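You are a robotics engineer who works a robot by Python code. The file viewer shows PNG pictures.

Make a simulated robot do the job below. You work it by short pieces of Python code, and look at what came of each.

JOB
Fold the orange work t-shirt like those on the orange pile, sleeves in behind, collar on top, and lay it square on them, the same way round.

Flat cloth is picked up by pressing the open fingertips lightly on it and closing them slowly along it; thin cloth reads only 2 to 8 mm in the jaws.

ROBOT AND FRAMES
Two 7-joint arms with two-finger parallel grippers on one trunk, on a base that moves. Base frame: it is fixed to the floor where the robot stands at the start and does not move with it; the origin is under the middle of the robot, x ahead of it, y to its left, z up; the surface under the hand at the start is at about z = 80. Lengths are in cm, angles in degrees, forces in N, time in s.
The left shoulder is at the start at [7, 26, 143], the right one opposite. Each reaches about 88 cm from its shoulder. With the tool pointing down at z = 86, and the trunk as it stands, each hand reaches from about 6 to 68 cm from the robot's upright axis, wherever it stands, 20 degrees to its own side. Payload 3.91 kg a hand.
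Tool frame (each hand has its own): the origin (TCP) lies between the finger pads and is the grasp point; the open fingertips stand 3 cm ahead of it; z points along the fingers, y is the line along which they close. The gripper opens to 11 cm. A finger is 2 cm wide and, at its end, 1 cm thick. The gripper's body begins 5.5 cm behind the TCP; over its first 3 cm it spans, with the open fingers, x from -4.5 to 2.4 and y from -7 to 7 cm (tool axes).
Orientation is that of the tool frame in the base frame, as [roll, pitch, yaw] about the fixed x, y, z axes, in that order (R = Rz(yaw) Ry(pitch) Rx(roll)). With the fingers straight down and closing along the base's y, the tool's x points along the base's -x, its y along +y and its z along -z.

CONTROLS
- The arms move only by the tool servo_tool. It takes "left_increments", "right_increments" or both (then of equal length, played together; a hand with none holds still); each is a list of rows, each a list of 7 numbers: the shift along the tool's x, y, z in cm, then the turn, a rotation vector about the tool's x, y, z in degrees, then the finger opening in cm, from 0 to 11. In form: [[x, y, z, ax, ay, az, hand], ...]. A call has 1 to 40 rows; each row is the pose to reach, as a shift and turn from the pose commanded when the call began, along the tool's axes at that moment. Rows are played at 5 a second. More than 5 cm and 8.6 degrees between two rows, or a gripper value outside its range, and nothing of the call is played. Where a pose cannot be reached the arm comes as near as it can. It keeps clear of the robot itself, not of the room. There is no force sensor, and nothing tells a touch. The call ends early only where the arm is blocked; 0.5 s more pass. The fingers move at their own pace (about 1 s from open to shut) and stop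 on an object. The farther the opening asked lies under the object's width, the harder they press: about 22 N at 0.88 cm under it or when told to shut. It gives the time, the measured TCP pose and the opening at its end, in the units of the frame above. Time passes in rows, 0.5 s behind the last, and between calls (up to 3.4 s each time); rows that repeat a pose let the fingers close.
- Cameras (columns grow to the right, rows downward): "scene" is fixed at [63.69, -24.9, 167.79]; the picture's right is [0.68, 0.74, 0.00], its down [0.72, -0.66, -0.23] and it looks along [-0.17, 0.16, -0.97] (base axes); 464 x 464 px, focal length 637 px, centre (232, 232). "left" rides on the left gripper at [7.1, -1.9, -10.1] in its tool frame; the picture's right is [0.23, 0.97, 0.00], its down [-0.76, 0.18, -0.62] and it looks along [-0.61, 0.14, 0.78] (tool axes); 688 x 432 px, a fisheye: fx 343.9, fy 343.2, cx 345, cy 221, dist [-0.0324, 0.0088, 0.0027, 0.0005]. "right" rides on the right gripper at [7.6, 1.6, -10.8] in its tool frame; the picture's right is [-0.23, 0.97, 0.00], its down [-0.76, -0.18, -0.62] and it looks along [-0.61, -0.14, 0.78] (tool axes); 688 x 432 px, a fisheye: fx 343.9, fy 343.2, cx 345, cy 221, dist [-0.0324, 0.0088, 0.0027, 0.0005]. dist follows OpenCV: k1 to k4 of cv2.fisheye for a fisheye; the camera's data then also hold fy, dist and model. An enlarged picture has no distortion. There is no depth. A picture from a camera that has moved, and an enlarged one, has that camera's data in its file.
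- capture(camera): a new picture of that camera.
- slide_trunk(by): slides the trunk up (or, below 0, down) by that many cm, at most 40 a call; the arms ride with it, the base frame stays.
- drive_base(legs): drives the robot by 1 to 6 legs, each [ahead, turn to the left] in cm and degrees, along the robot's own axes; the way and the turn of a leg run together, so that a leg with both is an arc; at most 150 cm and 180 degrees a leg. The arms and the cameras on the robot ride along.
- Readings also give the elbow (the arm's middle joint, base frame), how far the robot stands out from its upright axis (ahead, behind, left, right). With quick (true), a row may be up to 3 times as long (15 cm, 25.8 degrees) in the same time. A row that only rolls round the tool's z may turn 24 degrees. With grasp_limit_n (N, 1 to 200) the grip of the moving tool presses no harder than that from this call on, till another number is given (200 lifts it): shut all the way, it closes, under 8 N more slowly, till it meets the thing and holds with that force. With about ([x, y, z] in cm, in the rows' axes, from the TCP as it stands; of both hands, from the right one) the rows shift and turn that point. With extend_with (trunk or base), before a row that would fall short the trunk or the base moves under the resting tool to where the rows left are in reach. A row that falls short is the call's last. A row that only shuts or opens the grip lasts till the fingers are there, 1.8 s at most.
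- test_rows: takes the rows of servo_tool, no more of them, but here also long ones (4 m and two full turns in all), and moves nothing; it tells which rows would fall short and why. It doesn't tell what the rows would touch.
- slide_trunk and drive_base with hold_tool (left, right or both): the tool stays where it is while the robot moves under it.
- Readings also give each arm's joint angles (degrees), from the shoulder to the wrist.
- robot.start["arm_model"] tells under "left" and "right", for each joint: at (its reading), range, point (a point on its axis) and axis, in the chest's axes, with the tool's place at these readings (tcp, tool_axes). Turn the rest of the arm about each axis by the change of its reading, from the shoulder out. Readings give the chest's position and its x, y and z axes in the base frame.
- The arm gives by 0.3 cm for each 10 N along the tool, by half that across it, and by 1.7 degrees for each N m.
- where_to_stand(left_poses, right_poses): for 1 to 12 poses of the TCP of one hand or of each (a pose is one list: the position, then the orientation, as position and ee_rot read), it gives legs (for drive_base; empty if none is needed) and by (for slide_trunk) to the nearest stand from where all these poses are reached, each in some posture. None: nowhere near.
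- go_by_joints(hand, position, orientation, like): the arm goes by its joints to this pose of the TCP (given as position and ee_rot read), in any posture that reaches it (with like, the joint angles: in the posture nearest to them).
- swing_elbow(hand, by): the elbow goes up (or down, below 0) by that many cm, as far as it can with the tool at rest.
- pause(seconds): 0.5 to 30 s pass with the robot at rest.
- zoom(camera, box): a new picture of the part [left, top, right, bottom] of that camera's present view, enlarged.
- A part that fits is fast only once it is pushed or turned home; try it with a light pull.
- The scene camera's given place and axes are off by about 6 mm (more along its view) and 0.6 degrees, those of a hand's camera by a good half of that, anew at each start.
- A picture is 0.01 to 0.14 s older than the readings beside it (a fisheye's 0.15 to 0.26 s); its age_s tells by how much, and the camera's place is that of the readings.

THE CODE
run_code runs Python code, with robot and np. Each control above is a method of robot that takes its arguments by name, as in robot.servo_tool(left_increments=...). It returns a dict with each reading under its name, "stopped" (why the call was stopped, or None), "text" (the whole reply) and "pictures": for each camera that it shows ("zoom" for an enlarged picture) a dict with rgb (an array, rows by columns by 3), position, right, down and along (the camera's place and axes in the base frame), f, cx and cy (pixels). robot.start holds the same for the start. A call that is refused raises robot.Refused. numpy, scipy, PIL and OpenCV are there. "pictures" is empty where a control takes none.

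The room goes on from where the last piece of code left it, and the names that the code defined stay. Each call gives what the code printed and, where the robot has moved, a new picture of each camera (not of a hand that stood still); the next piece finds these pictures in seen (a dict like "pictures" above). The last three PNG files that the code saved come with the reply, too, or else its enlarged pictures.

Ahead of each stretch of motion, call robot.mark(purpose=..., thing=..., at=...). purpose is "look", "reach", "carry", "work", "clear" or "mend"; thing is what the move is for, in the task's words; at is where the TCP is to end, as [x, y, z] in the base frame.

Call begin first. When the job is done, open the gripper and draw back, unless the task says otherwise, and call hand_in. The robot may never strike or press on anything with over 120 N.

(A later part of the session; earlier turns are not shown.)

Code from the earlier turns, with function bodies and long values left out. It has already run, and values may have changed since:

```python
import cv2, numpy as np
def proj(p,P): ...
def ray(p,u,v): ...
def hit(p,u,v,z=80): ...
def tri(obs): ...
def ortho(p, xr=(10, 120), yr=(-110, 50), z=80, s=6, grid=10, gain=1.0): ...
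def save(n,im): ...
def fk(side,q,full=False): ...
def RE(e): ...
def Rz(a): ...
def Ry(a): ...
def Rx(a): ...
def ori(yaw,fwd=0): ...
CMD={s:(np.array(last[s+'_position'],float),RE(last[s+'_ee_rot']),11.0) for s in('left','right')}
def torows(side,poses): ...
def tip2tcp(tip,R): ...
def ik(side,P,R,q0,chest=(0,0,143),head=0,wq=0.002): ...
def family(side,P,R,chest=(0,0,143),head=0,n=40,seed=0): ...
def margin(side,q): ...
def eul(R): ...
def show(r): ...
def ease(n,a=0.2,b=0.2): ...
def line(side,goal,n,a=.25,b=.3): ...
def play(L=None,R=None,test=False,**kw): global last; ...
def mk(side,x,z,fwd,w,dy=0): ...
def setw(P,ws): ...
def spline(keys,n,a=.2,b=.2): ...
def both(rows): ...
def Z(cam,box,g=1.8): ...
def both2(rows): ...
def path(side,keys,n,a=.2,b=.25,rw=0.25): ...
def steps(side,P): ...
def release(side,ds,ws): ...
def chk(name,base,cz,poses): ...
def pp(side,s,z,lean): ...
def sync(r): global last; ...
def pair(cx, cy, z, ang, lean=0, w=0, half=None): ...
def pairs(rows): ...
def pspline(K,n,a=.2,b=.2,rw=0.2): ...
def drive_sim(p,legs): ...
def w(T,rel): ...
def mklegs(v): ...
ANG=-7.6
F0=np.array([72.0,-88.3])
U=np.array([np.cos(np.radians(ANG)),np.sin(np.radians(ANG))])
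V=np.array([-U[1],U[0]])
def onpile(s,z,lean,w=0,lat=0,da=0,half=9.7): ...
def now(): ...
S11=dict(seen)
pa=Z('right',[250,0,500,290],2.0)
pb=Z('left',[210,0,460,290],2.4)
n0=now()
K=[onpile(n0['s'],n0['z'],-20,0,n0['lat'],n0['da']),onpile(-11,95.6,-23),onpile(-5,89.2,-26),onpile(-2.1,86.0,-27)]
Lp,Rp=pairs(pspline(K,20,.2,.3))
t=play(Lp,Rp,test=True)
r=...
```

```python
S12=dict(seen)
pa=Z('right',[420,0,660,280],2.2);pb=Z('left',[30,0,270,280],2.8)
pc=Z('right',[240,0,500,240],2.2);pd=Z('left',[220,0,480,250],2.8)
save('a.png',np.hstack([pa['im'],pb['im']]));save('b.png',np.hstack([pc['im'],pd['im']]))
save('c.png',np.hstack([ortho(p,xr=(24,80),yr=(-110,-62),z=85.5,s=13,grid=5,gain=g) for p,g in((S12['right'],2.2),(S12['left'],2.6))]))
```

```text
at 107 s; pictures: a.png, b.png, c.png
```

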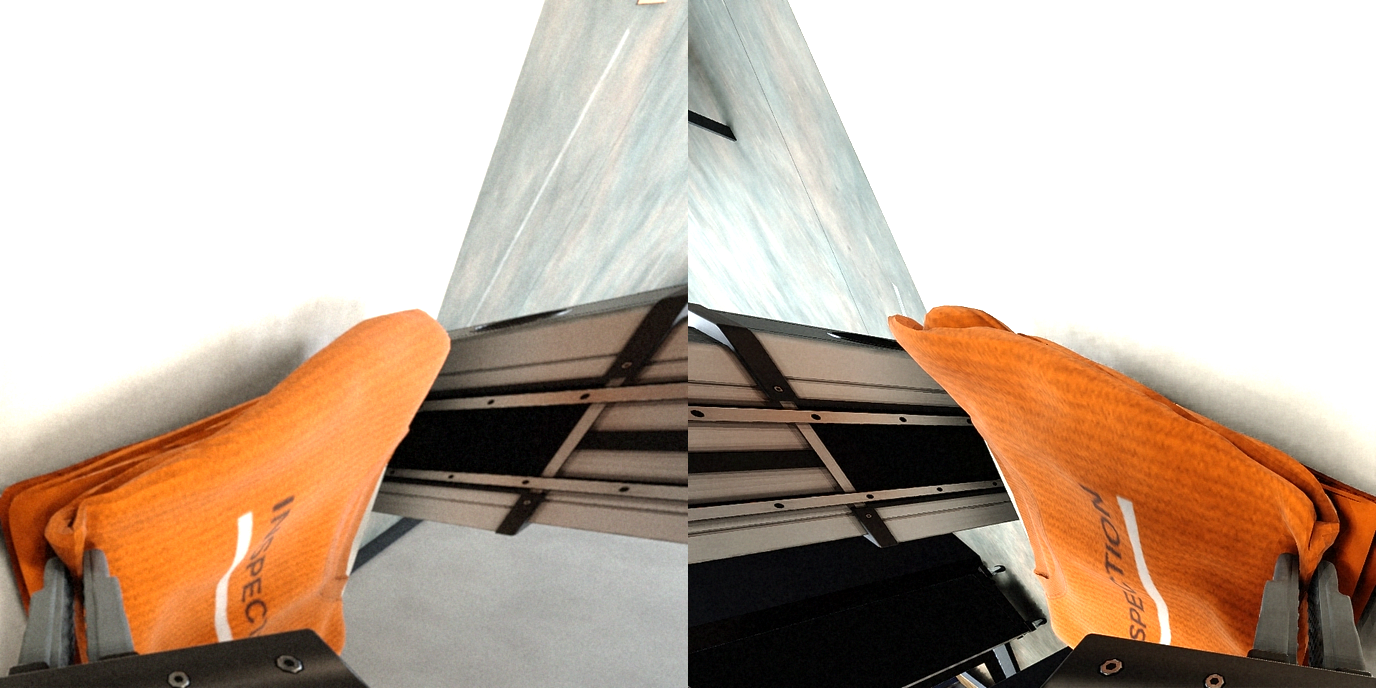

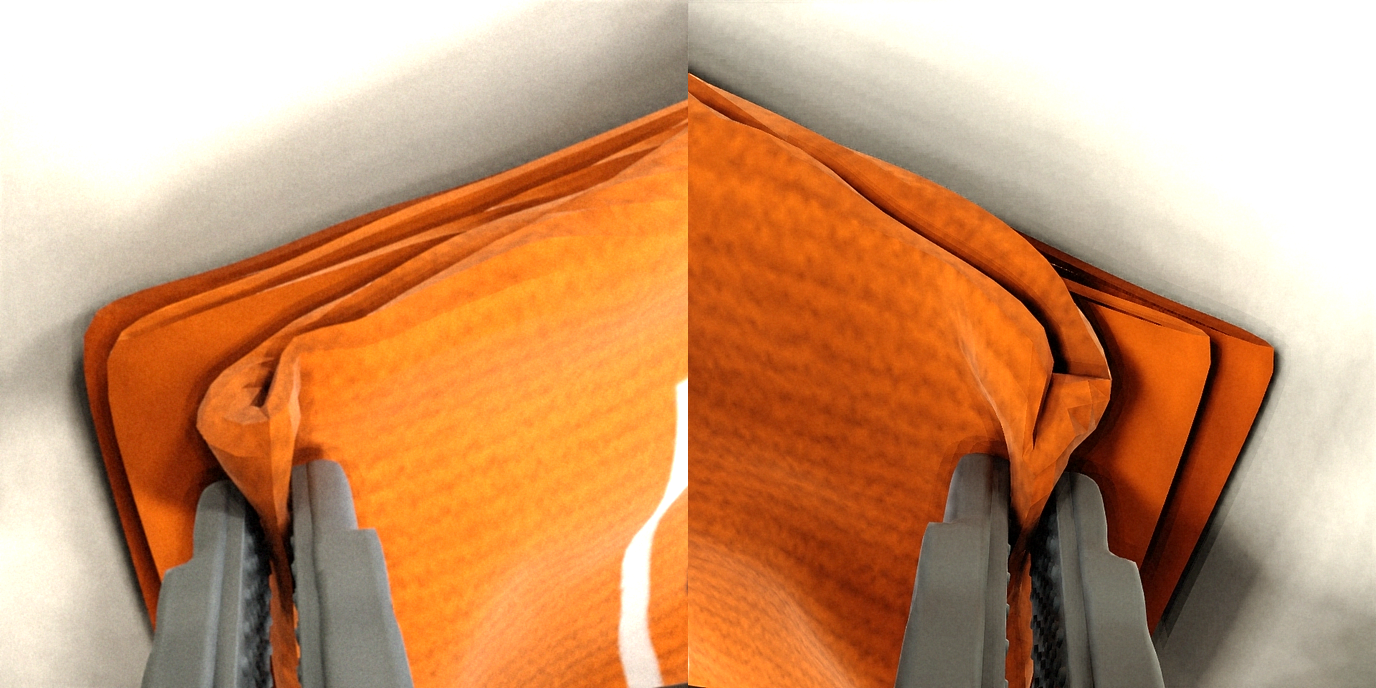

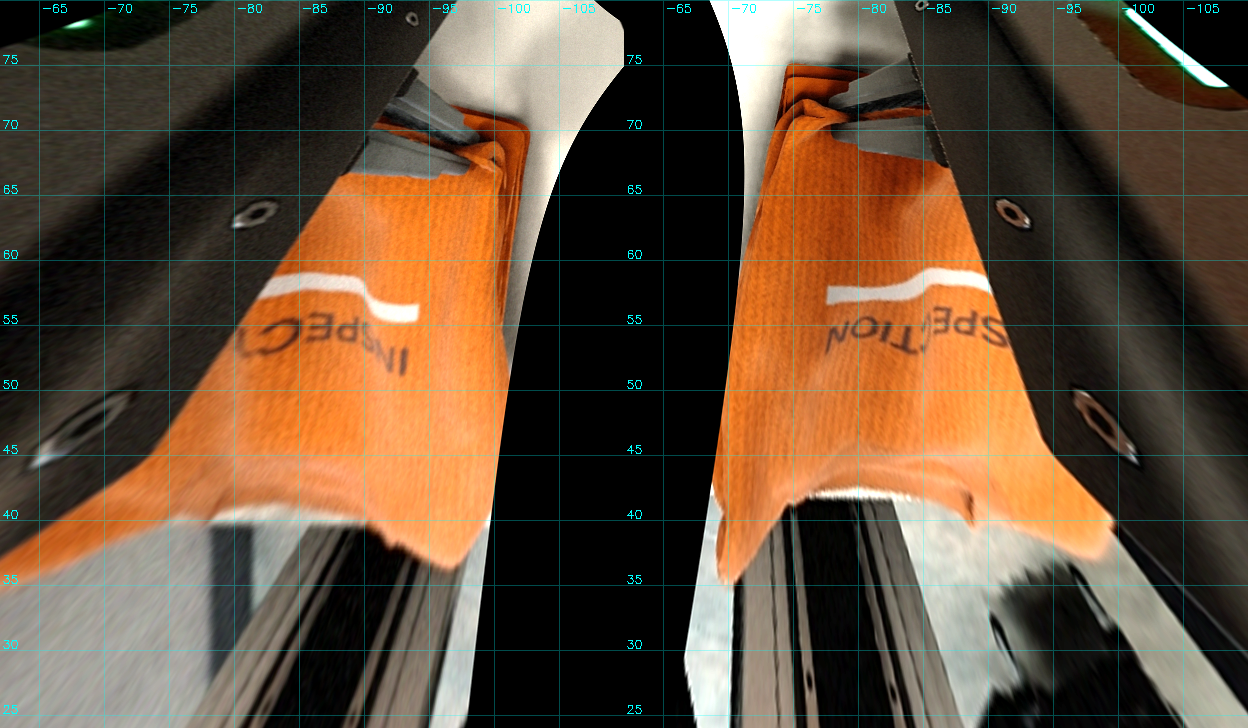

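```python
def ax(d): return (-2.0+d*np.sin(np.radians(27)),85.7+d*np.cos(np.radians(27)))
K=[onpile(-2.05,85.85,-27,0,-.3),onpile(-2.0,85.7,-27,0,-.6)]
for d,w_ in zip([0,0,0.1,0.6,1.6,3.0,4.6],[1.5,2.2,3.0,3.4,3.8,3.8,3.8]): K.append(onpile(*ax(d),-27+0.5*d,w_,-.6))
K2=pspline([K[-1],onpile(-1,95,-18,3.8,-.4,0,10.8),onpile(-14,103,-5,3.8,0,0,13)],12,0,.35)
Lp,Rp=pairs(list(K)+list(K2));print(steps('left',Lp),steps('right',Rp))
t=play(Lp,Rp,test=True)
if 'every row' in t['text']:
    robot.mark(purpose='clear',thing='orange t-shirt, on the orange pile',at=[float(v) for v in Lp[-1][0]])
    r=play(Lp,Rp);print('out of reach' in r['text'])
```

```text
(np.float64(2.32), np.float64(2.65)) (np.float64(2.31), np.float64(2.65))
every row is in reach
t 116.8 stopped None
left [60.05, -73.57, 106.02] [-175.0, 0.1, 82.4] w 3.78 q [96.4, 18.8, -109.9, 126.1, -70.5, -0.6, 105.6] cmd [ 60.1  -73.6  105.99]
right [56.66, -99.35, 105.95] [174.9, 0.0, -97.7] w 3.74 q [97.3, 16.8, -111.2, 124.7, -68.9, 0.1, 105.4] cmd [ 56.66 -99.37 105.99]
[20.83, -81.72, 137.09] [20.81, -81.44, -8.0]
False
at 117 s; pictures: scene, right, left
```

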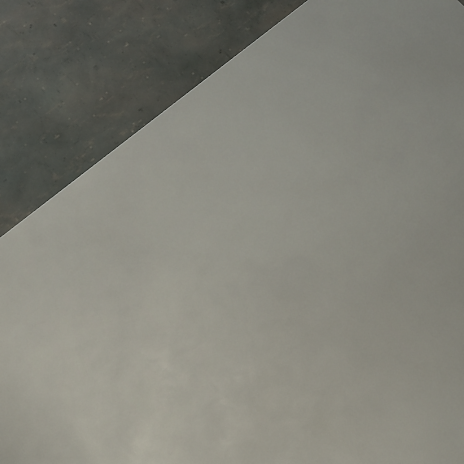

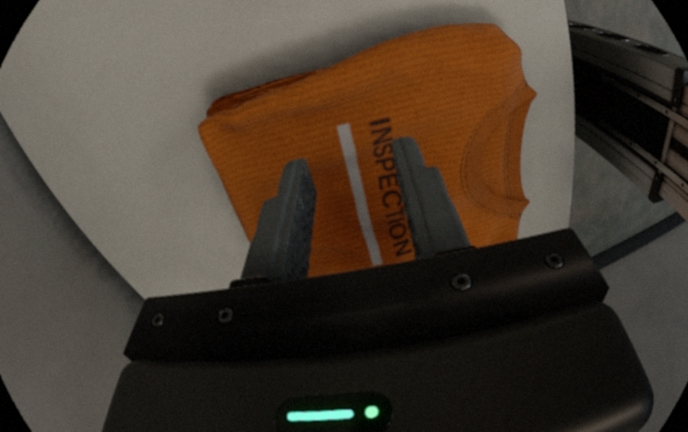

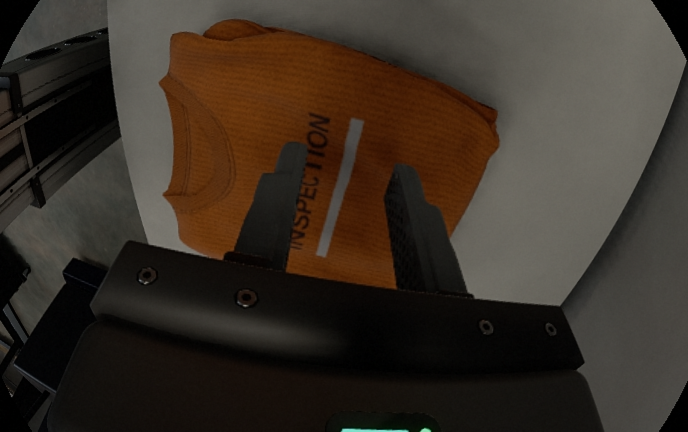

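```python
S13=dict(seen)
pa=Z('right',[350,10,560,260],2.0);pb=Z('left',[140,10,350,270],2.6)
pc=Z('right',[180,40,400,280],2.0);pd=Z('left',[310,40,520,290],2.6)
save('a.png',np.hstack([pa['im'],pb['im']]));save('b.png',np.hstack([pc['im'],pd['im']]))
def outl(im,xr,yr,s):
    P=np.array([(73.6,-75.0),(70.1,-101.6),(38.6,-98.0),(37.7,-93),(36.2,-91.6),(38.2,-84),(38,-76.6),(39.7,-75.5),(42.0,-70.6)])
    cv2.polylines(im,[np.c_[(yr[1]-P[:,1])*s,(xr[1]-P[:,0])*s].astype(np.int32)],True,(0,0,255),1);return im
save('c.png',np.hstack([outl(ortho(p,xr=(28,80),yr=(-110,-62),z=85.8,s=14,grid=5,gain=g),(28,80),(-110,-62),14) for p,g in((S13['right'],1.9),(S13['left'],2.4))]))
Rr,Ll=S13['right'],S13['left']
for n,a,b in[('tipR',(537,94),(163,194)),('tipL',(529,201),(159,82)),('barR',(344,125),(321,255)),('neck',(461,163),(235,165))]: print(n,tri([(Rr,*a),(Ll,*b)]))
```

```text
tipR (array([ 35.16312705, -90.53917526,  84.20825102]), [array([-2.2, -0.2]), array([-1.9,  0.3])])
tipL (array([ 37.32237085, -75.31042076,  84.09319244]), [array([-1.5, -0.2]), array([-1.9,  0.2])])
barR (array([ 57.09833805, -94.92312578,  86.36967457]), [array([-2.3,  0.6]), array([-1.8, -0.4])])
neck (array([ 46.35935764, -85.0235784 ,  84.34373241]), [array([-2. ,  0.1]), array([-2.1, -0. ])])
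at 117 s; pictures: a.png, b.png, c.png
```

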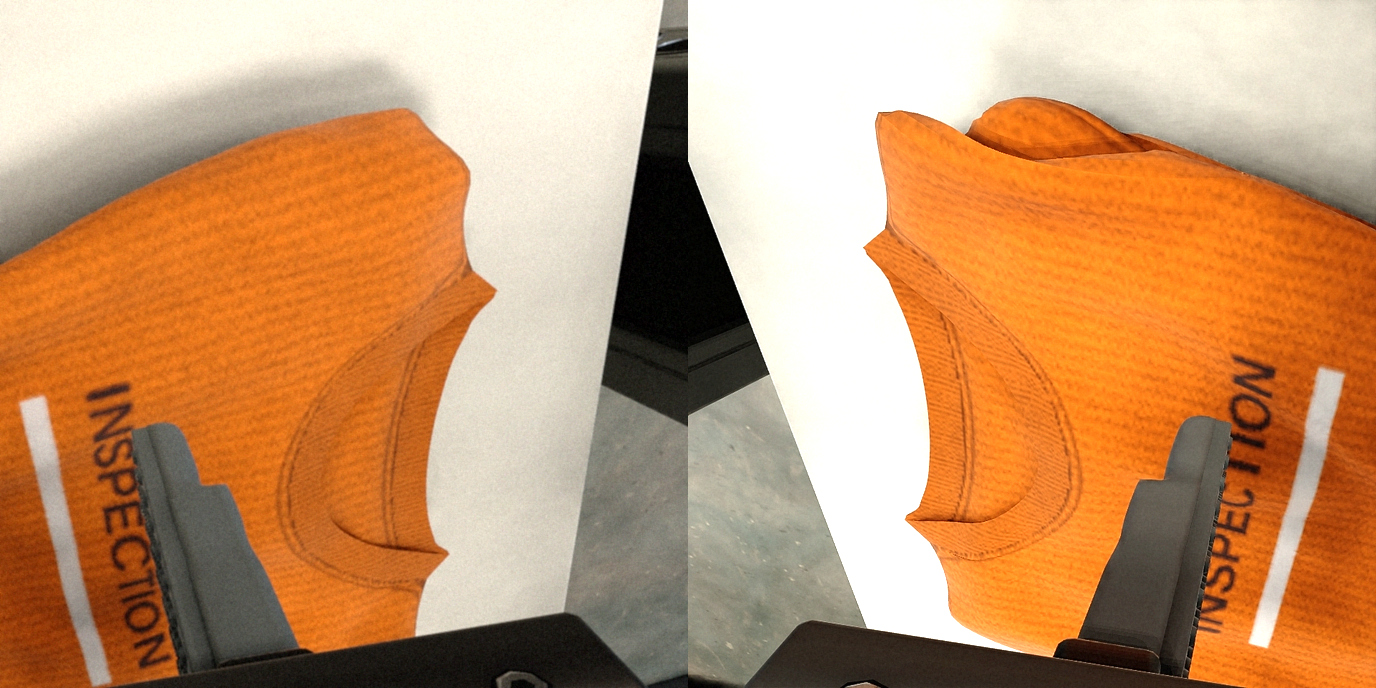

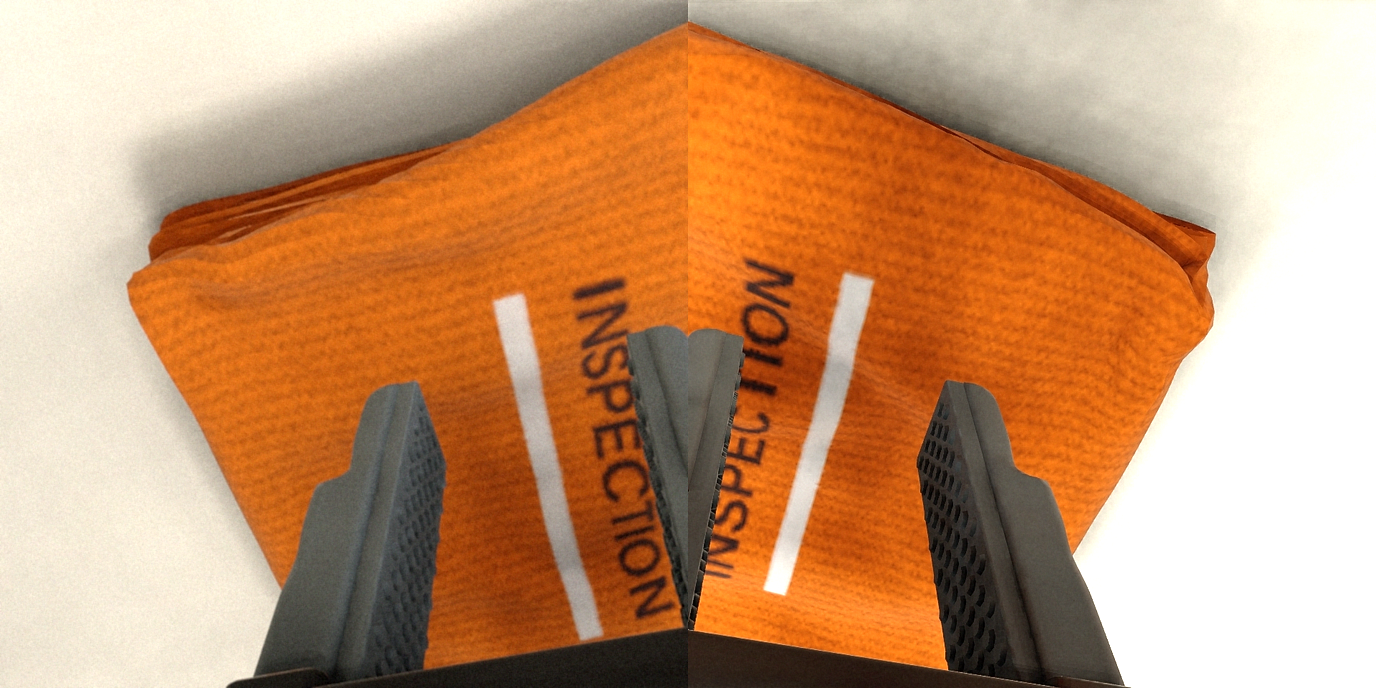

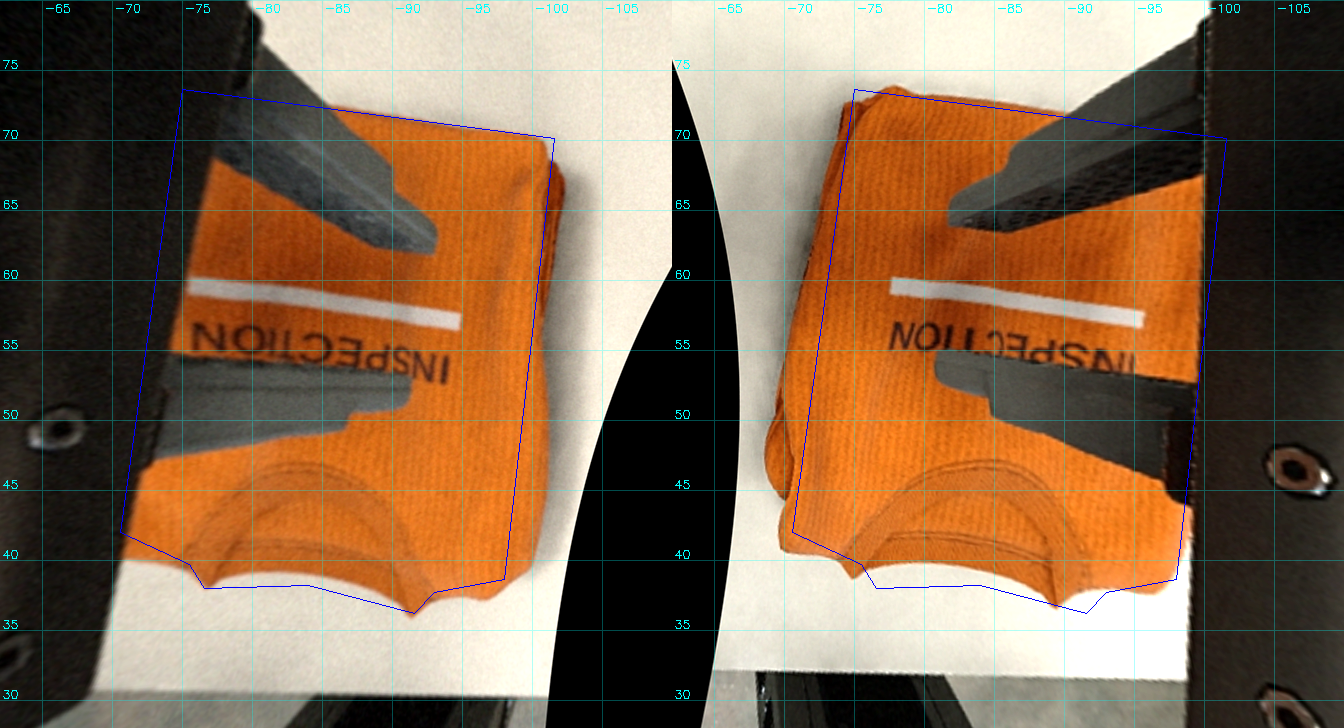

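```python
print('R shoulder seam',tri([(pa,468,172),(pb,950-688,610)]))
print('bar L',tri([(pc,591,638),(pd,858-688,275)]),'bar R',tri([(pc,509,297),(pd,775-688,593)]))
print('collar root R',tri([(pa,468,265),(pb,935-688,548)]),'collar root L',tri([(pa,424,582),(pb,888-688,230)]))
# plane sweep height map
from scipy.ndimage import gaussian_filter as gf
ra=[Z('right',b) for b in([190,20,370,200],[350,10,550,210],[330,120,550,280])]
la=[Z('left',b) for b in([150,10,340,190],[320,40,510,230],[150,120,340,280])]
def mos(zs,z):
    acc=0;cnt=0
    for p in zs:
        im=ortho(p,xr=(33,76),yr=(-104,-66),z=z,s=10,grid=0).astype(float);m=(im[...,0]>1.6*im[...,2]+8)
        acc=acc+im[...,0]*m;cnt=cnt+m
    return acc/np.maximum(cnt,1),cnt>0
zs_=np.arange(82.5,91,0.15);sc=[]
for z in zs_:
    (A,ma),(B,mb)=mos(ra,z),mos(la,z);m=(ma&mb).astype(float)
    def hp(I,mm): mm=mm.astype(float);return (gf(I*mm,1)/(gf(mm,1)+1e-6)-gf(I*mm,5)/(gf(mm,5)+1e-6))*m
    A,B=hp(A,ma),hp(B,mb)
    sc.append(np.max([gf(np.roll(A,d,0)*B,9)/np.sqrt(gf(np.roll(A,d,0)**2,9)*gf(B*B,9)+1e-3) for d in(2,3,4,-2,-3,-4)],0)*gf(m,6))
sc=np.array(sc);H=zs_[sc.argmax(0)];C=sc.max(0)
np.set_printoptions(linewidth=200)
print('y',np.arange(-68,-103,-3))
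for x in range(72,36,-3): print(x,' '.join(('%5.1f'%H[(76-x)*10,(-66-y)*10]) if C[(76-x)*10,(-66-y)*10]>.45 else '    .' for y in range(-68,-103,-3)))
```

```text
R shoulder seam (array([ 37.13615238, -96.62117058,  85.40349896]), [array([-5.5,  0.9]), array([-3.3,  0.5])])
bar L (array([ 59.54774632, -76.99819097,  87.41244568]), [array([-2.8,  0.8]), array([-3.8, -0.9])]) bar R (array([ 57.14122131, -95.01917929,  86.51566253]), [array([-6.1,  1.8]), array([-4.5, -1. ])])
collar root R (array([ 36.62670276, -92.43064247,  84.51109011]), [array([-6.8,  0.7]), array([-4.8,  0.5])]) collar root L (array([ 39.1385731 , -74.26957969,  84.92090862]), [array([-4.9, -0.4]), array([-6.9, -0.6])])
y [ -68  -71  -74  -77  -80  -83  -86  -89  -92  -95  -98 -101]
72     .     .     .     .     .     .     .     .     .     .     .     .
69     .     .     .     .     .     .     .     .     .     .     .     .
66     .     .     .     .     .     .     .     .     .     .     .     .
63     .     .     .     .     .     .     .     .     .     .     .     .
60     .     .     .     .     .     .     .  85.7  83.0     .     .     .
57     .     .     .     .  86.3  85.5  85.8  85.5     .     .     .     .
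54     .     .     .     .     .     .     .     .     .     .     .     .
51     .     .     .     .     .     .     .     .     .     .     .     .
48     .     .     .     .     .  86.7  86.6     .     .     .     .     .
45     .  84.8     .     .     .     .  86.1  85.8     .     .     .     .
42     .     .     .  83.0  83.4  85.1  85.1     .  85.8  83.0     .     .
39     .     .     .  82.8  82.8     .  85.1  85.1     .     .     .     .
at 117 s; pictures: 115_zoom.png, 116_zoom.png, 117_zoom.png
```

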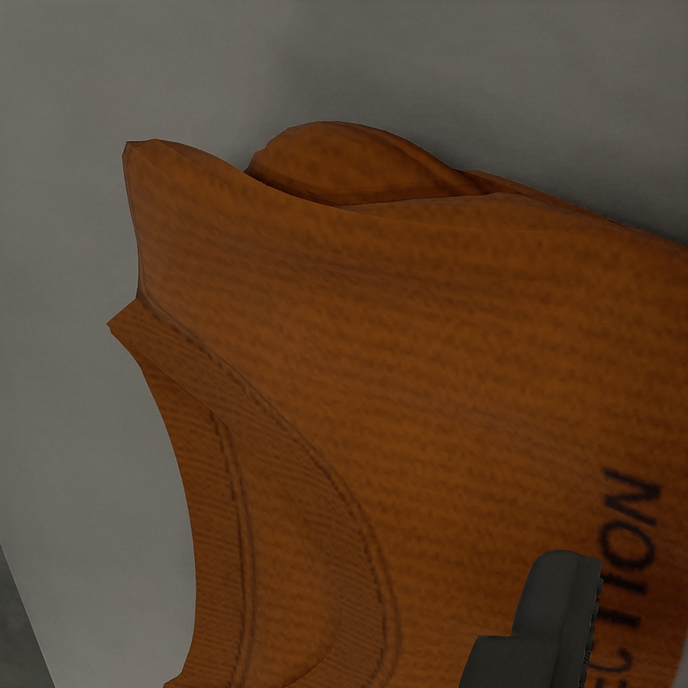

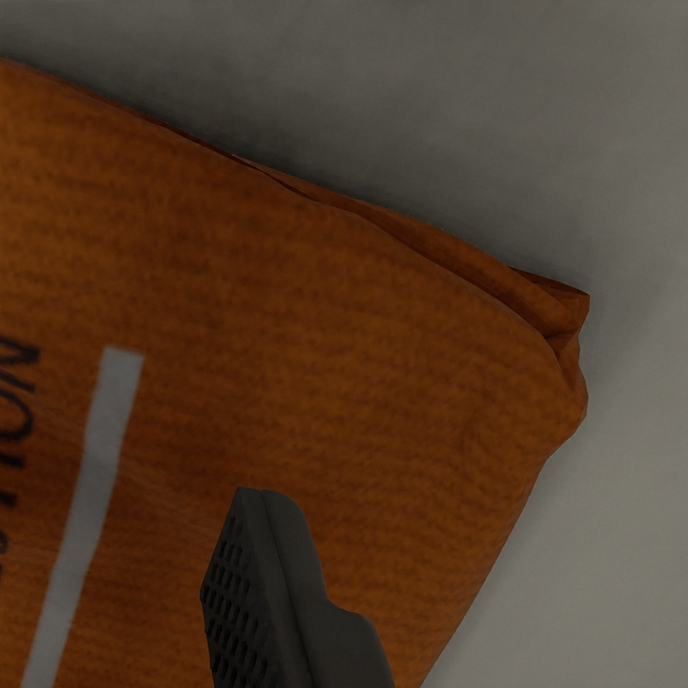

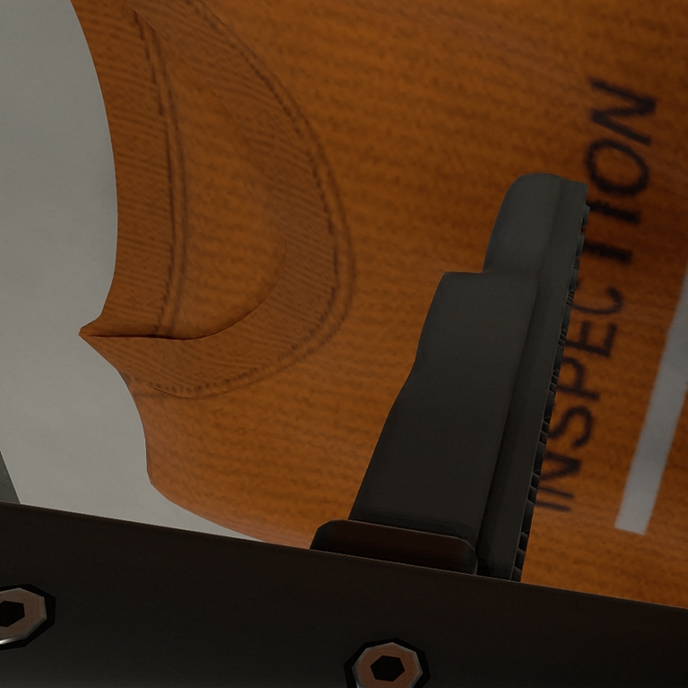

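```python
q1=Z('left',[190,0,300,80],3.0);q2=Z('right',[420,0,545,100],2.2)
save('a.png',np.hstack([q1['im'],q2['im']]))
for z in(84,85,86,87): print(z,[np.round([(hit(Ll,*uv,z)[:2]-F0)@U,(hit(Ll,*uv,z)[:2]-F0)@V],1).tolist() for uv in[(203,36),(235,19),(283,30),(238,39),(173,34),(340,45)]],[np.round([(hit(Rr,*uv,z)[:2]-F0)@U,(hit(Rr,*uv,z)[:2]-F0)@V],1).tolist() for uv in[(497,26),(430,28),(350,58)]])
```

```text
84 [[-30.7, 14.0], [-27.4, 16.1], [-22.5, 15.6], [-26.8, 14.1], [-34.3, 13.9], [-16.9, 15.2]] [[-31.9, -15.3], [-24.5, -15.8], [-16.3, -14.3]]
85 [[-30.2, 14.2], [-27.0, 16.2], [-22.2, 15.8], [-26.4, 14.2], [-33.7, 14.1], [-16.9, 15.4]] [[-31.3, -15.4], [-24.2, -16.0], [-16.2, -14.5]]
86 [[-29.7, 14.4], [-26.6, 16.3], [-22.0, 15.9], [-26.1, 14.4], [-33.1, 14.3], [-16.8, 15.5]] [[-30.8, -15.6], [-23.9, -16.1], [-16.1, -14.7]]
87 [[-29.2, 14.6], [-26.3, 16.5], [-21.8, 16.0], [-25.7, 14.6], [-32.5, 14.5], [-16.7, 15.7]] [[-30.3, -15.8], [-23.6, -16.3], [-16.1, -14.9]]
at 117 s; pictures: a.png
```

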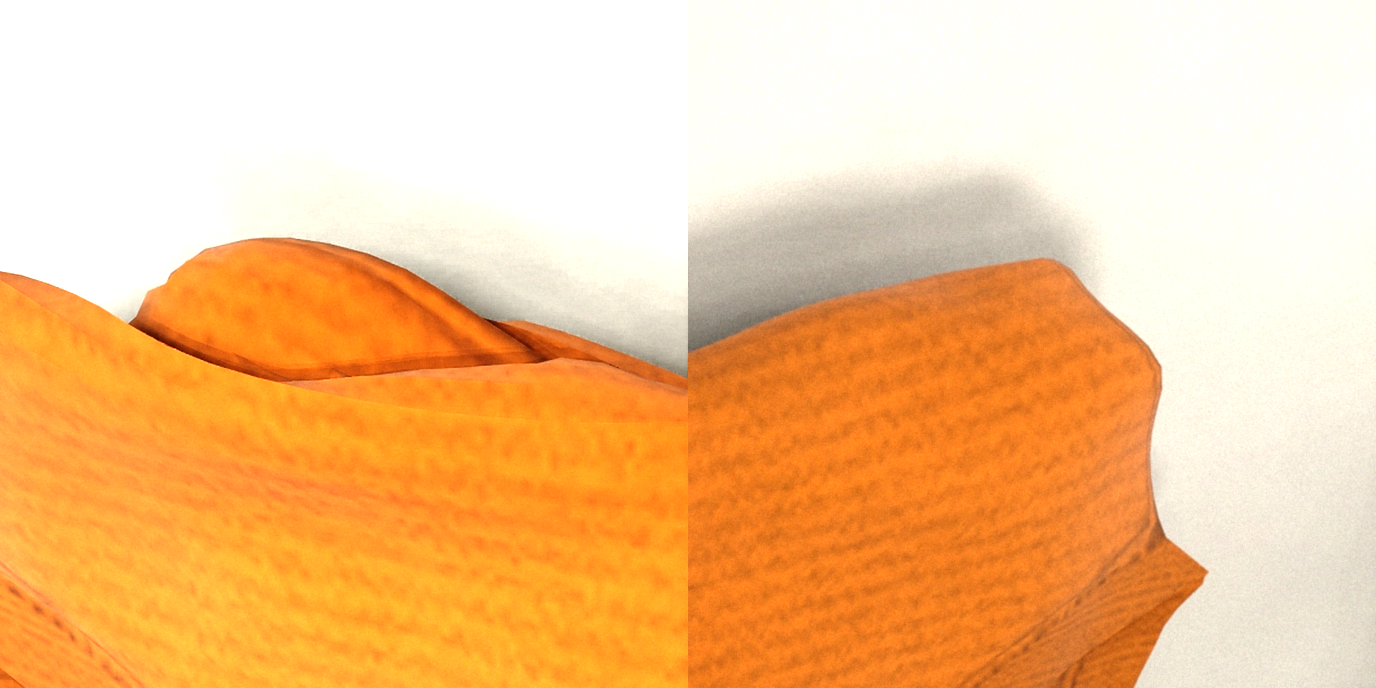

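```python
def side_pose(side,s,lat,z,tilt,w_):
    sg=1 if side=='left' else -1
    R=Rz(ANG)@Rx(-sg*tilt)@ori(90*sg);c=F0+s*U+sg*lat*V
    return (tip2tcp([c[0],c[1],z],R),R,w_)
print(side_pose('left',-26,19.5,85,35,4)[1][:,2],side_pose('right',-26,19.5,85,35,4)[1][:,2])
gl,gr=side_pose('left',-26.5,19.8,85.2,35,3.8),side_pose('right',-26,19.8,85.2,35,5.6)
Lp=path('left',[side_pose('left',-22,18.5,94,20,3.8),gl],13,.2,.35);Rp=path('right',[side_pose('right',-22,18.5,94,20,5.6),gr],13,.2,.35)
Rp=setw(Rp,[4.25,4.7,5.15]+[5.6]*10)
print(steps('left',Lp),steps('right',Rp))
t=play(Lp+[side_pose('left',-26.5,13,85,35,3.8)],Rp+[side_pose('right',-26,13,85,35,5.6)],test=True)
if 'every row' in t['text']:
    robot.mark(purpose='reach',thing='orange t-shirt, bulging shoulder folds',at=[float(v) for v in gl[0]])
    r=play(Lp,Rp);print('out of reach' in r['text'])
```

```text
[-0.07585915 -0.56853788 -0.81915204] [ 0.07585915  0.56853788 -0.81915204]
(np.float64(2.42), np.float64(3.49)) (np.float64(2.41), np.float64(3.47))
every row is in reach
t 119.8 stopped None
left [48.63, -63.46, 87.68] [179.9, 34.7, 82.1] w 3.78 q [47.6, 59.8, -110.1, 122.7, -18.9, -18.7, 32.7] cmd [ 48.58 -63.46  87.66]
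right [43.32, -106.19, 87.64] [-179.7, 34.9, -97.4] w 5.6 q [49.5, 58.0, -111.5, 122.1, -18.7, -18.8, 33.8] cmd [  43.38 -106.19   87.66]
[20.78, -81.75, 137.07] [20.81, -81.44, -8.0]
False
at 120 s; pictures: scene, right, left
```

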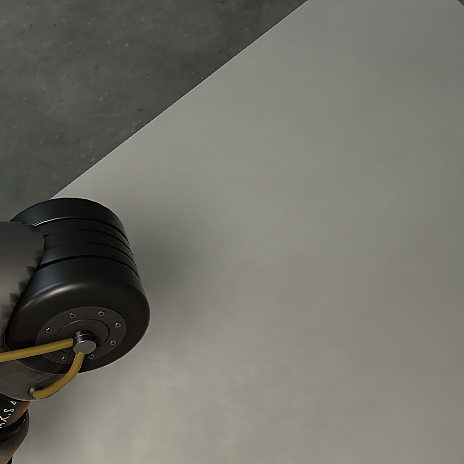

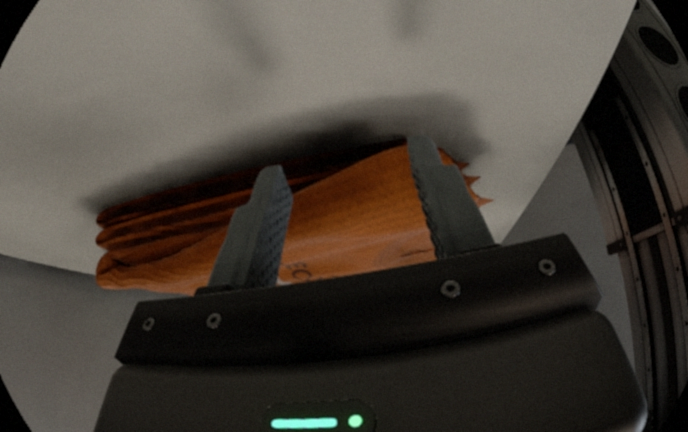

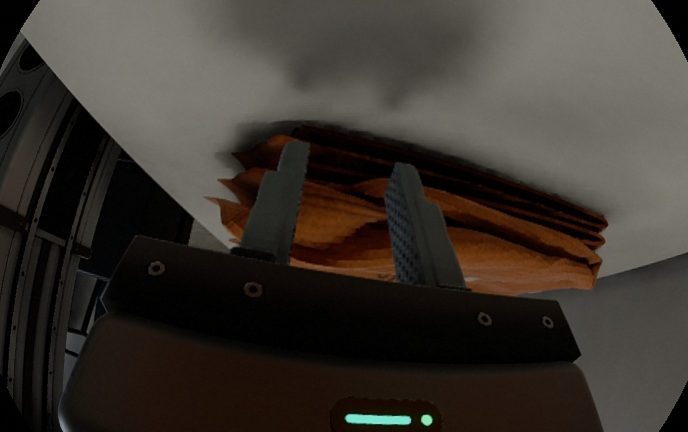

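```python
S14=dict(seen)
sa=Z('left',[200,100,480,300],3.0);sb=Z('right',[230,100,510,300],2.4)
def sideview(p,lat,g,sr=(-40,-8),zr=(78,92),k=32):
    ss=sr[0]+np.arange(int((sr[1]-sr[0])*k))/k;zz=zr[1]-np.arange(int((zr[1]-zr[0])*k))/k
    Zz,Ss=np.meshgrid(zz,ss,indexing='ij');P=np.concatenate([F0+Ss[...,None]*U+lat*V,Zz[...,None]],-1)
    uv=proj(p,P).astype(np.float32);im=np.clip(cv2.remap(np.ascontiguousarray(p['rgb']),uv[...,0],uv[...,1],cv2.INTER_CUBIC)*float(g),0,255).astype(np.uint8);ov=im.copy()
    for z in range(zr[0],zr[1]+1,2): cv2.line(ov,(0,(zr[1]-z)*k),(im.shape[1],(zr[1]-z)*k),(0,255,255),1);cv2.putText(im,str(z),(2,(zr[1]-z)*k-2),0,.5,(0,0,255),1)
    for s_ in range(sr[0],sr[1]+1,4): cv2.line(ov,((s_-sr[0])*k,0),((s_-sr[0])*k,im.shape[0]),(0,255,255),1);cv2.putText(im,str(s_),((s_-sr[0])*k+2,im.shape[0]-4),0,.5,(0,0,255),1)
    return cv2.addWeighted(ov,.3,im,.7,0)
save('a.png',np.vstack([sideview(sa,15.5,3.4),sideview(sb,-15.5,2.8)]))
save('b.png',np.hstack([sa['im'][::-1,::-1],sb['im'][::-1,::-1]]))
print(sa['position'],sb['position'])
```

```text
[ 48.29 -51.33  92.01] [  39.88 -118.26   91.89]
at 120 s; pictures: a.png, b.png
```

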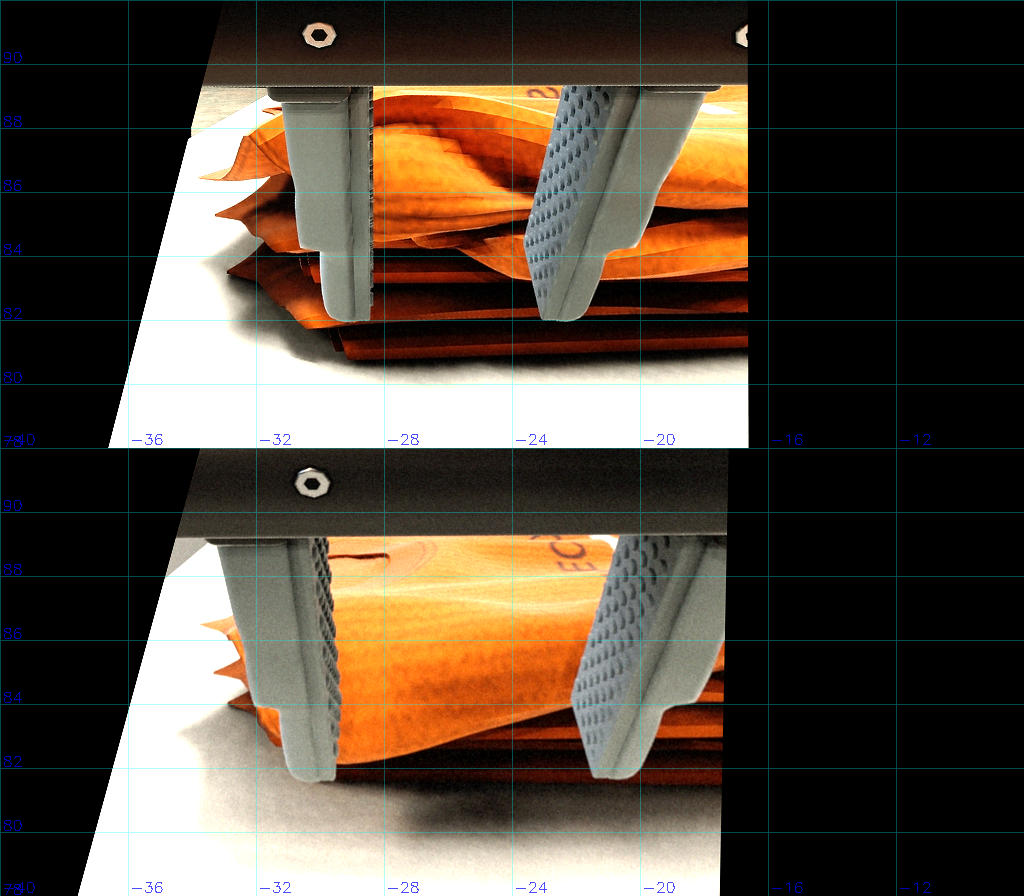

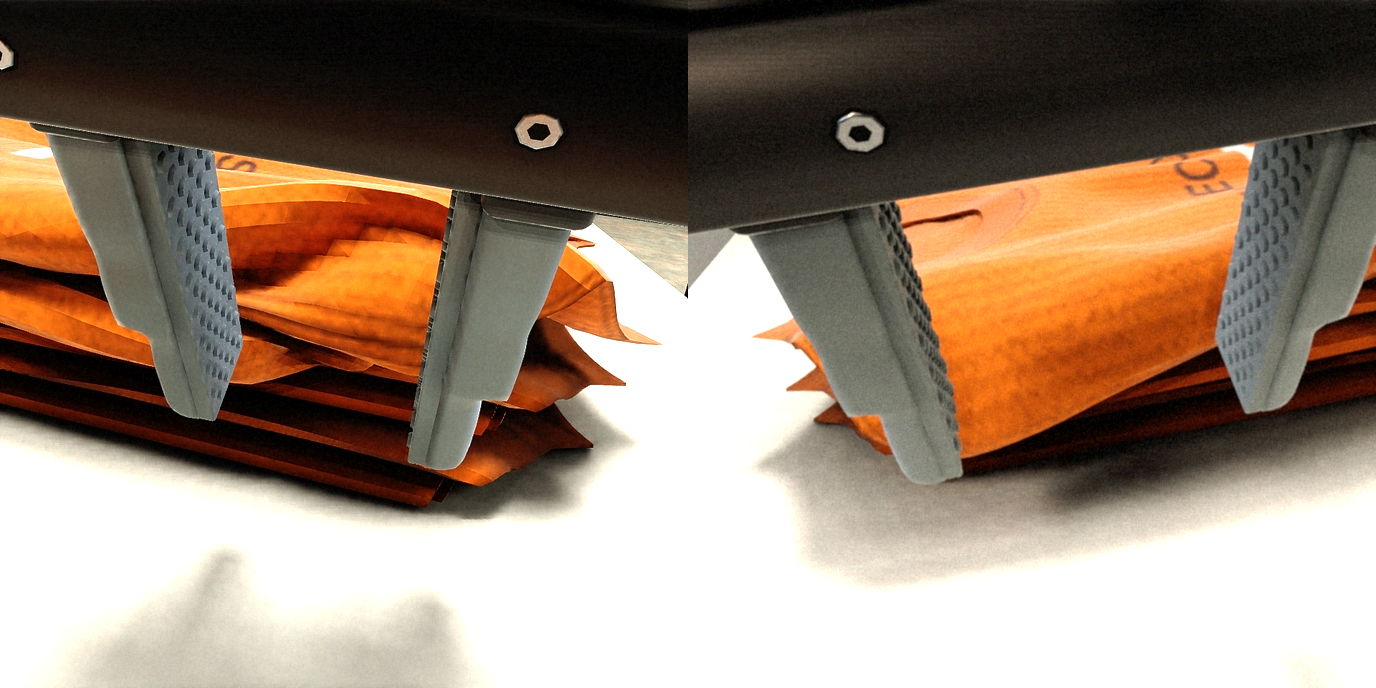

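```python
kl=[side_pose('left',-26.7,*a,3.8) for a in[(18.6,85.1,48),(17,85.0,55),(15.5,85.0,58),(13,85.1,61),(9.3,85.2,62)]]
kr=[side_pose('right',-26.7,*a,4.0) for a in[(18.2,83.2,46),(16.4,82.8,51),(15.3,83.6,55),(14.0,84.8,59),(9.0,85.1,62)]]
Lp=path('left',kl,22,.15,.2,0.12);Rp=path('right',kr,22,.15,.2,0.12);Rp=setw(Rp,[5.2,4.8,4.4]+[4.0]*19)
print(steps('left',Lp),steps('right',Rp))
for nm,P in(('L',Lp),('R',Rp)):
    print(nm,'lowest camera corner',min((p+R@[9.8,0,-9.5])[2] for p,R,_ in P).round(1),[(round(abs(((p+3*R[:,2])[:2]-F0)@V),1),round((p+3*R[:,2])[2],1)) for p,R,_ in P[::2]])
t=play(Lp,Rp,test=True)
if 'every row' in t['text']:
    robot.mark(purpose='work',thing='orange t-shirt, tuck the shoulder folds in behind',at=[float(v) for v in Lp[-1][0]])
    r=play(Lp,Rp);print('out of reach' in r['text'])
```

```text
(np.float64(0.6), np.float64(4.32)) (np.float64(0.68), np.float64(2.51))
L lowest camera corner 82.4 [(np.float64(19.7), np.float64(85.2)), (np.float64(19.1), np.float64(85.1)), (np.float64(18.1), np.float64(85.1)), (np.float64(16.8), np.float64(85.0)), (np.float64(15.6), np.float64(85.0)), (np.float64(14.5), np.float64(85.0)), (np.float64(13.4), np.float64(85.1)), (np.float64(12.3), np.float64(85.1)), (np.float64(11.2), np.float64(85.1)), (np.float64(10.1), np.float64(85.2)), (np.float64(9.4), np.float64(85.2))]
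R lowest camera corner 82.3 [(np.float64(19.8), np.float64(85.0)), (np.float64(19.3), np.float64(84.1)), (np.float64(18.4), np.float64(83.3)), (np.float64(17.3), np.float64(82.9)), (np.float64(16.0), np.float64(83.0)), (np.float64(14.8), np.float64(84.1)), (np.float64(13.8), np.float64(84.8)), (np.float64(12.6), np.float64(85.0)), (np.float64(11.4), np.float64(85.0)), (np.float64(10.1), np.float64(85.1)), (np.float64(9.1), np.float64(85.1))]
every row is in reach
t 124.5 stopped None
left [47.08, -72.88, 86.62] [-179.9, 61.8, 82.6] w 3.78 q [35.6, 50.5, -106.8, 109.6, -0.5, 6.0, 25.0] cmd [ 47.11 -72.92  86.61]
right [43.99, -96.39, 86.59] [179.9, 62.1, -97.6] w 3.95 q [37.0, 48.6, -108.1, 109.1, -0.3, 5.7, 25.7] cmd [ 43.99 -96.32  86.51]
[20.79, -81.76, 136.94] [20.81, -81.44, -8.0]
False
at 125 s; pictures: scene, right, left
```

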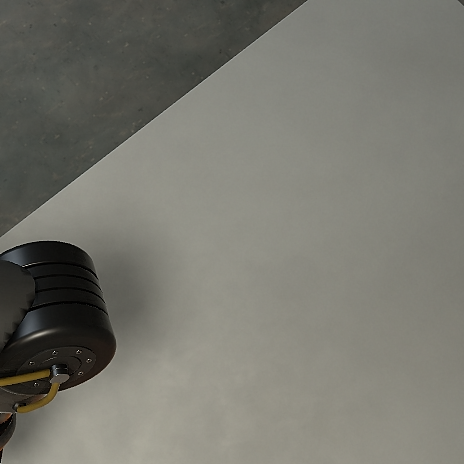

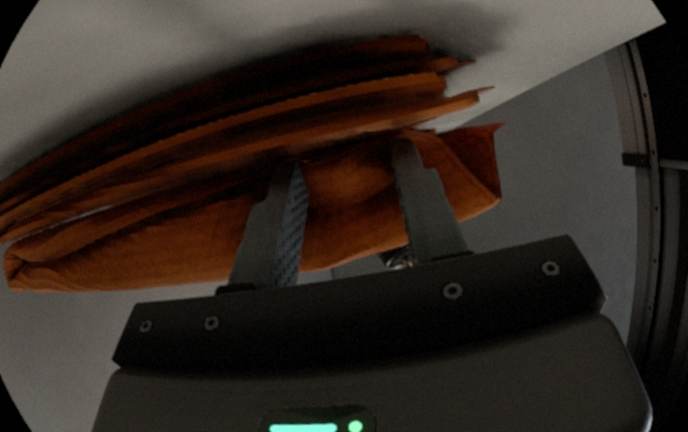

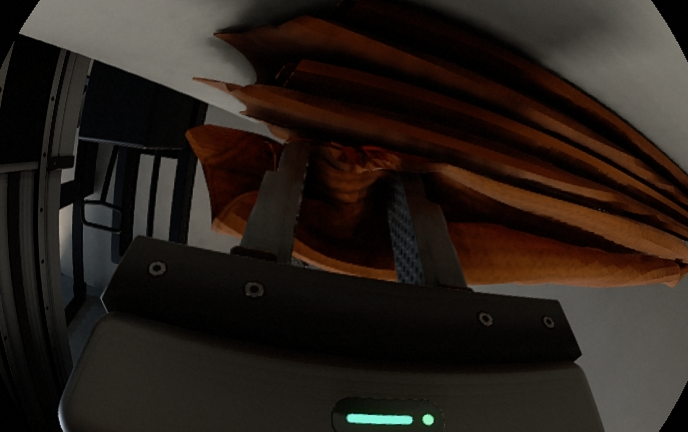

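```python
S15=dict(seen)
sa=Z('left',[170,60,500,300],3.6);sb=Z('right',[200,60,530,300],2.8)
save('b.png',np.hstack([sa['im'][::-1,::-1],sb['im'][::-1,::-1]]))
save('a.png',np.vstack([sideview(sa,13,3.6),sideview(sb,-13,2.8)]))
```

```text
at 125 s; pictures: b.png, a.png
```

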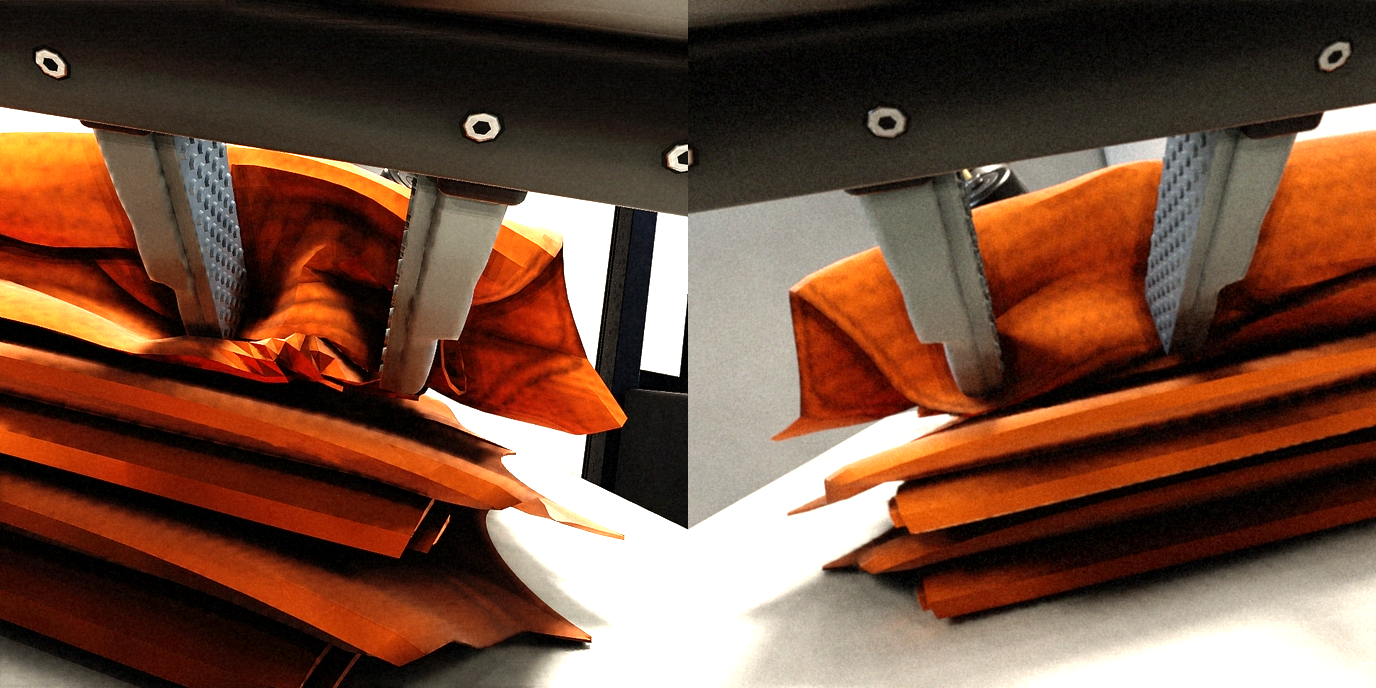

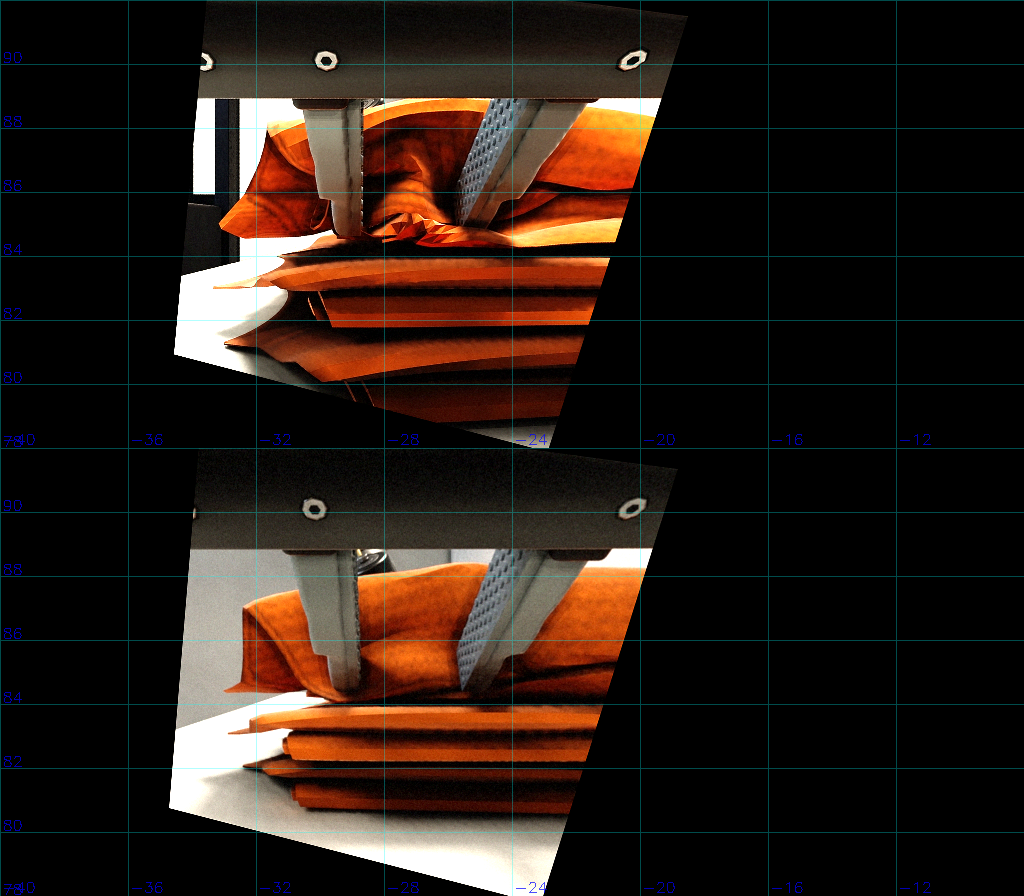

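```python
def seqs(side,w0):
    A=path(side,[side_pose(side,-26.7,*a,w0) for a in[(11,85.6,62),(14,86.0,62),(18,86.8,60)]],12,.35,0.0,0.12)
    keep=CMD[side];CMD[side]=A[-1]
    B=path(side,[side_pose(side,-26,20.5,90,48,w0),side_pose(side,-23,18.5,98,22,w0),side_pose(side,-19,14,105,0,w0)],14,0.0,.3)
    CMD[side]=keep
    return A+setw(B,[w0,w0]+list(np.linspace(w0+.7,11,10))+[11,11])
Lp,Rp=seqs('left',3.8),seqs('right',4.0)
print(steps('left',Lp),steps('right',Rp))
t=play(Lp,Rp,test=True)
if 'every row' in t['text']:
    robot.mark(purpose='clear',thing='orange t-shirt, on the orange pile',at=[float(v) for v in Lp[-1][0]])
    r=play(Lp,Rp);print('out of reach' in r['text'])
```

```text
(np.float64(2.11), np.float64(5.39)) (np.float64(2.13), np.float64(5.39))
left hand would fall short: row 21, 22, 23 (row 21: joint 3, 4 at its end (1 is at the shoulder); short by 1.9 cm and 5.0 degrees; another posture of the arm reaches the last pose; with extend_with the robot looks for a place from which the rows are in reach)
at 125 s; pictures: scene
```

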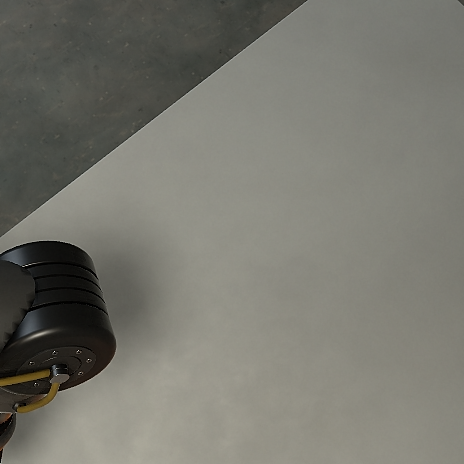

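```python
def seqs(side,w0):
    A=path(side,[side_pose(side,-26.7,*a,w0) for a in[(11,85.6,62),(14,86.0,62),(18,86.8,60)]],12,.35,0.0,0.12)
    keep=CMD[side];CMD[side]=A[-1]
    B=path(side,[side_pose(side,-24,20.5,89.5,46,w0),side_pose(side,-18,18,96,20,w0),side_pose(side,-13,14,103,0,w0)],14,0.0,.3)
    CMD[side]=keep
    return A+setw(B,[w0,w0]+list(np.linspace(w0+.7,11,10))+[11,11])
Lp,Rp=seqs('left',3.8),seqs('right',4.0)
print(steps('left',Lp),steps('right',Rp))
t=play(Lp,Rp,test=True)
if 'every row' in t['text']:
    robot.mark(purpose='clear',thing='orange t-shirt, on the orange pile',at=[float(v) for v in Lp[-1][0]])
    r=play(Lp,Rp);print('out of reach' in r['text'])
```

```text
(np.float64(2.15), np.float64(6.08)) (np.float64(2.2), np.float64(6.08))
every row is in reach
t 130.3 stopped None
left [60.97, -72.77, 106.04] [180.0, -0.2, 82.6] w 10.99 q [98.3, 19.1, -112.1, 128.7, -70.1, -5.7, 107.6] cmd [ 60.97 -72.7  106.  ]
right [57.22, -100.47, 105.95] [-179.9, 0.1, -97.5] w 10.99 q [98.5, 17.5, -112.5, 127.8, -69.2, -5.6, 107.2] cmd [  57.26 -100.46  106.  ]
[20.81, -81.8, 136.88] [20.81, -81.44, -8.0]
False
at 130 s; pictures: scene, right, left
```

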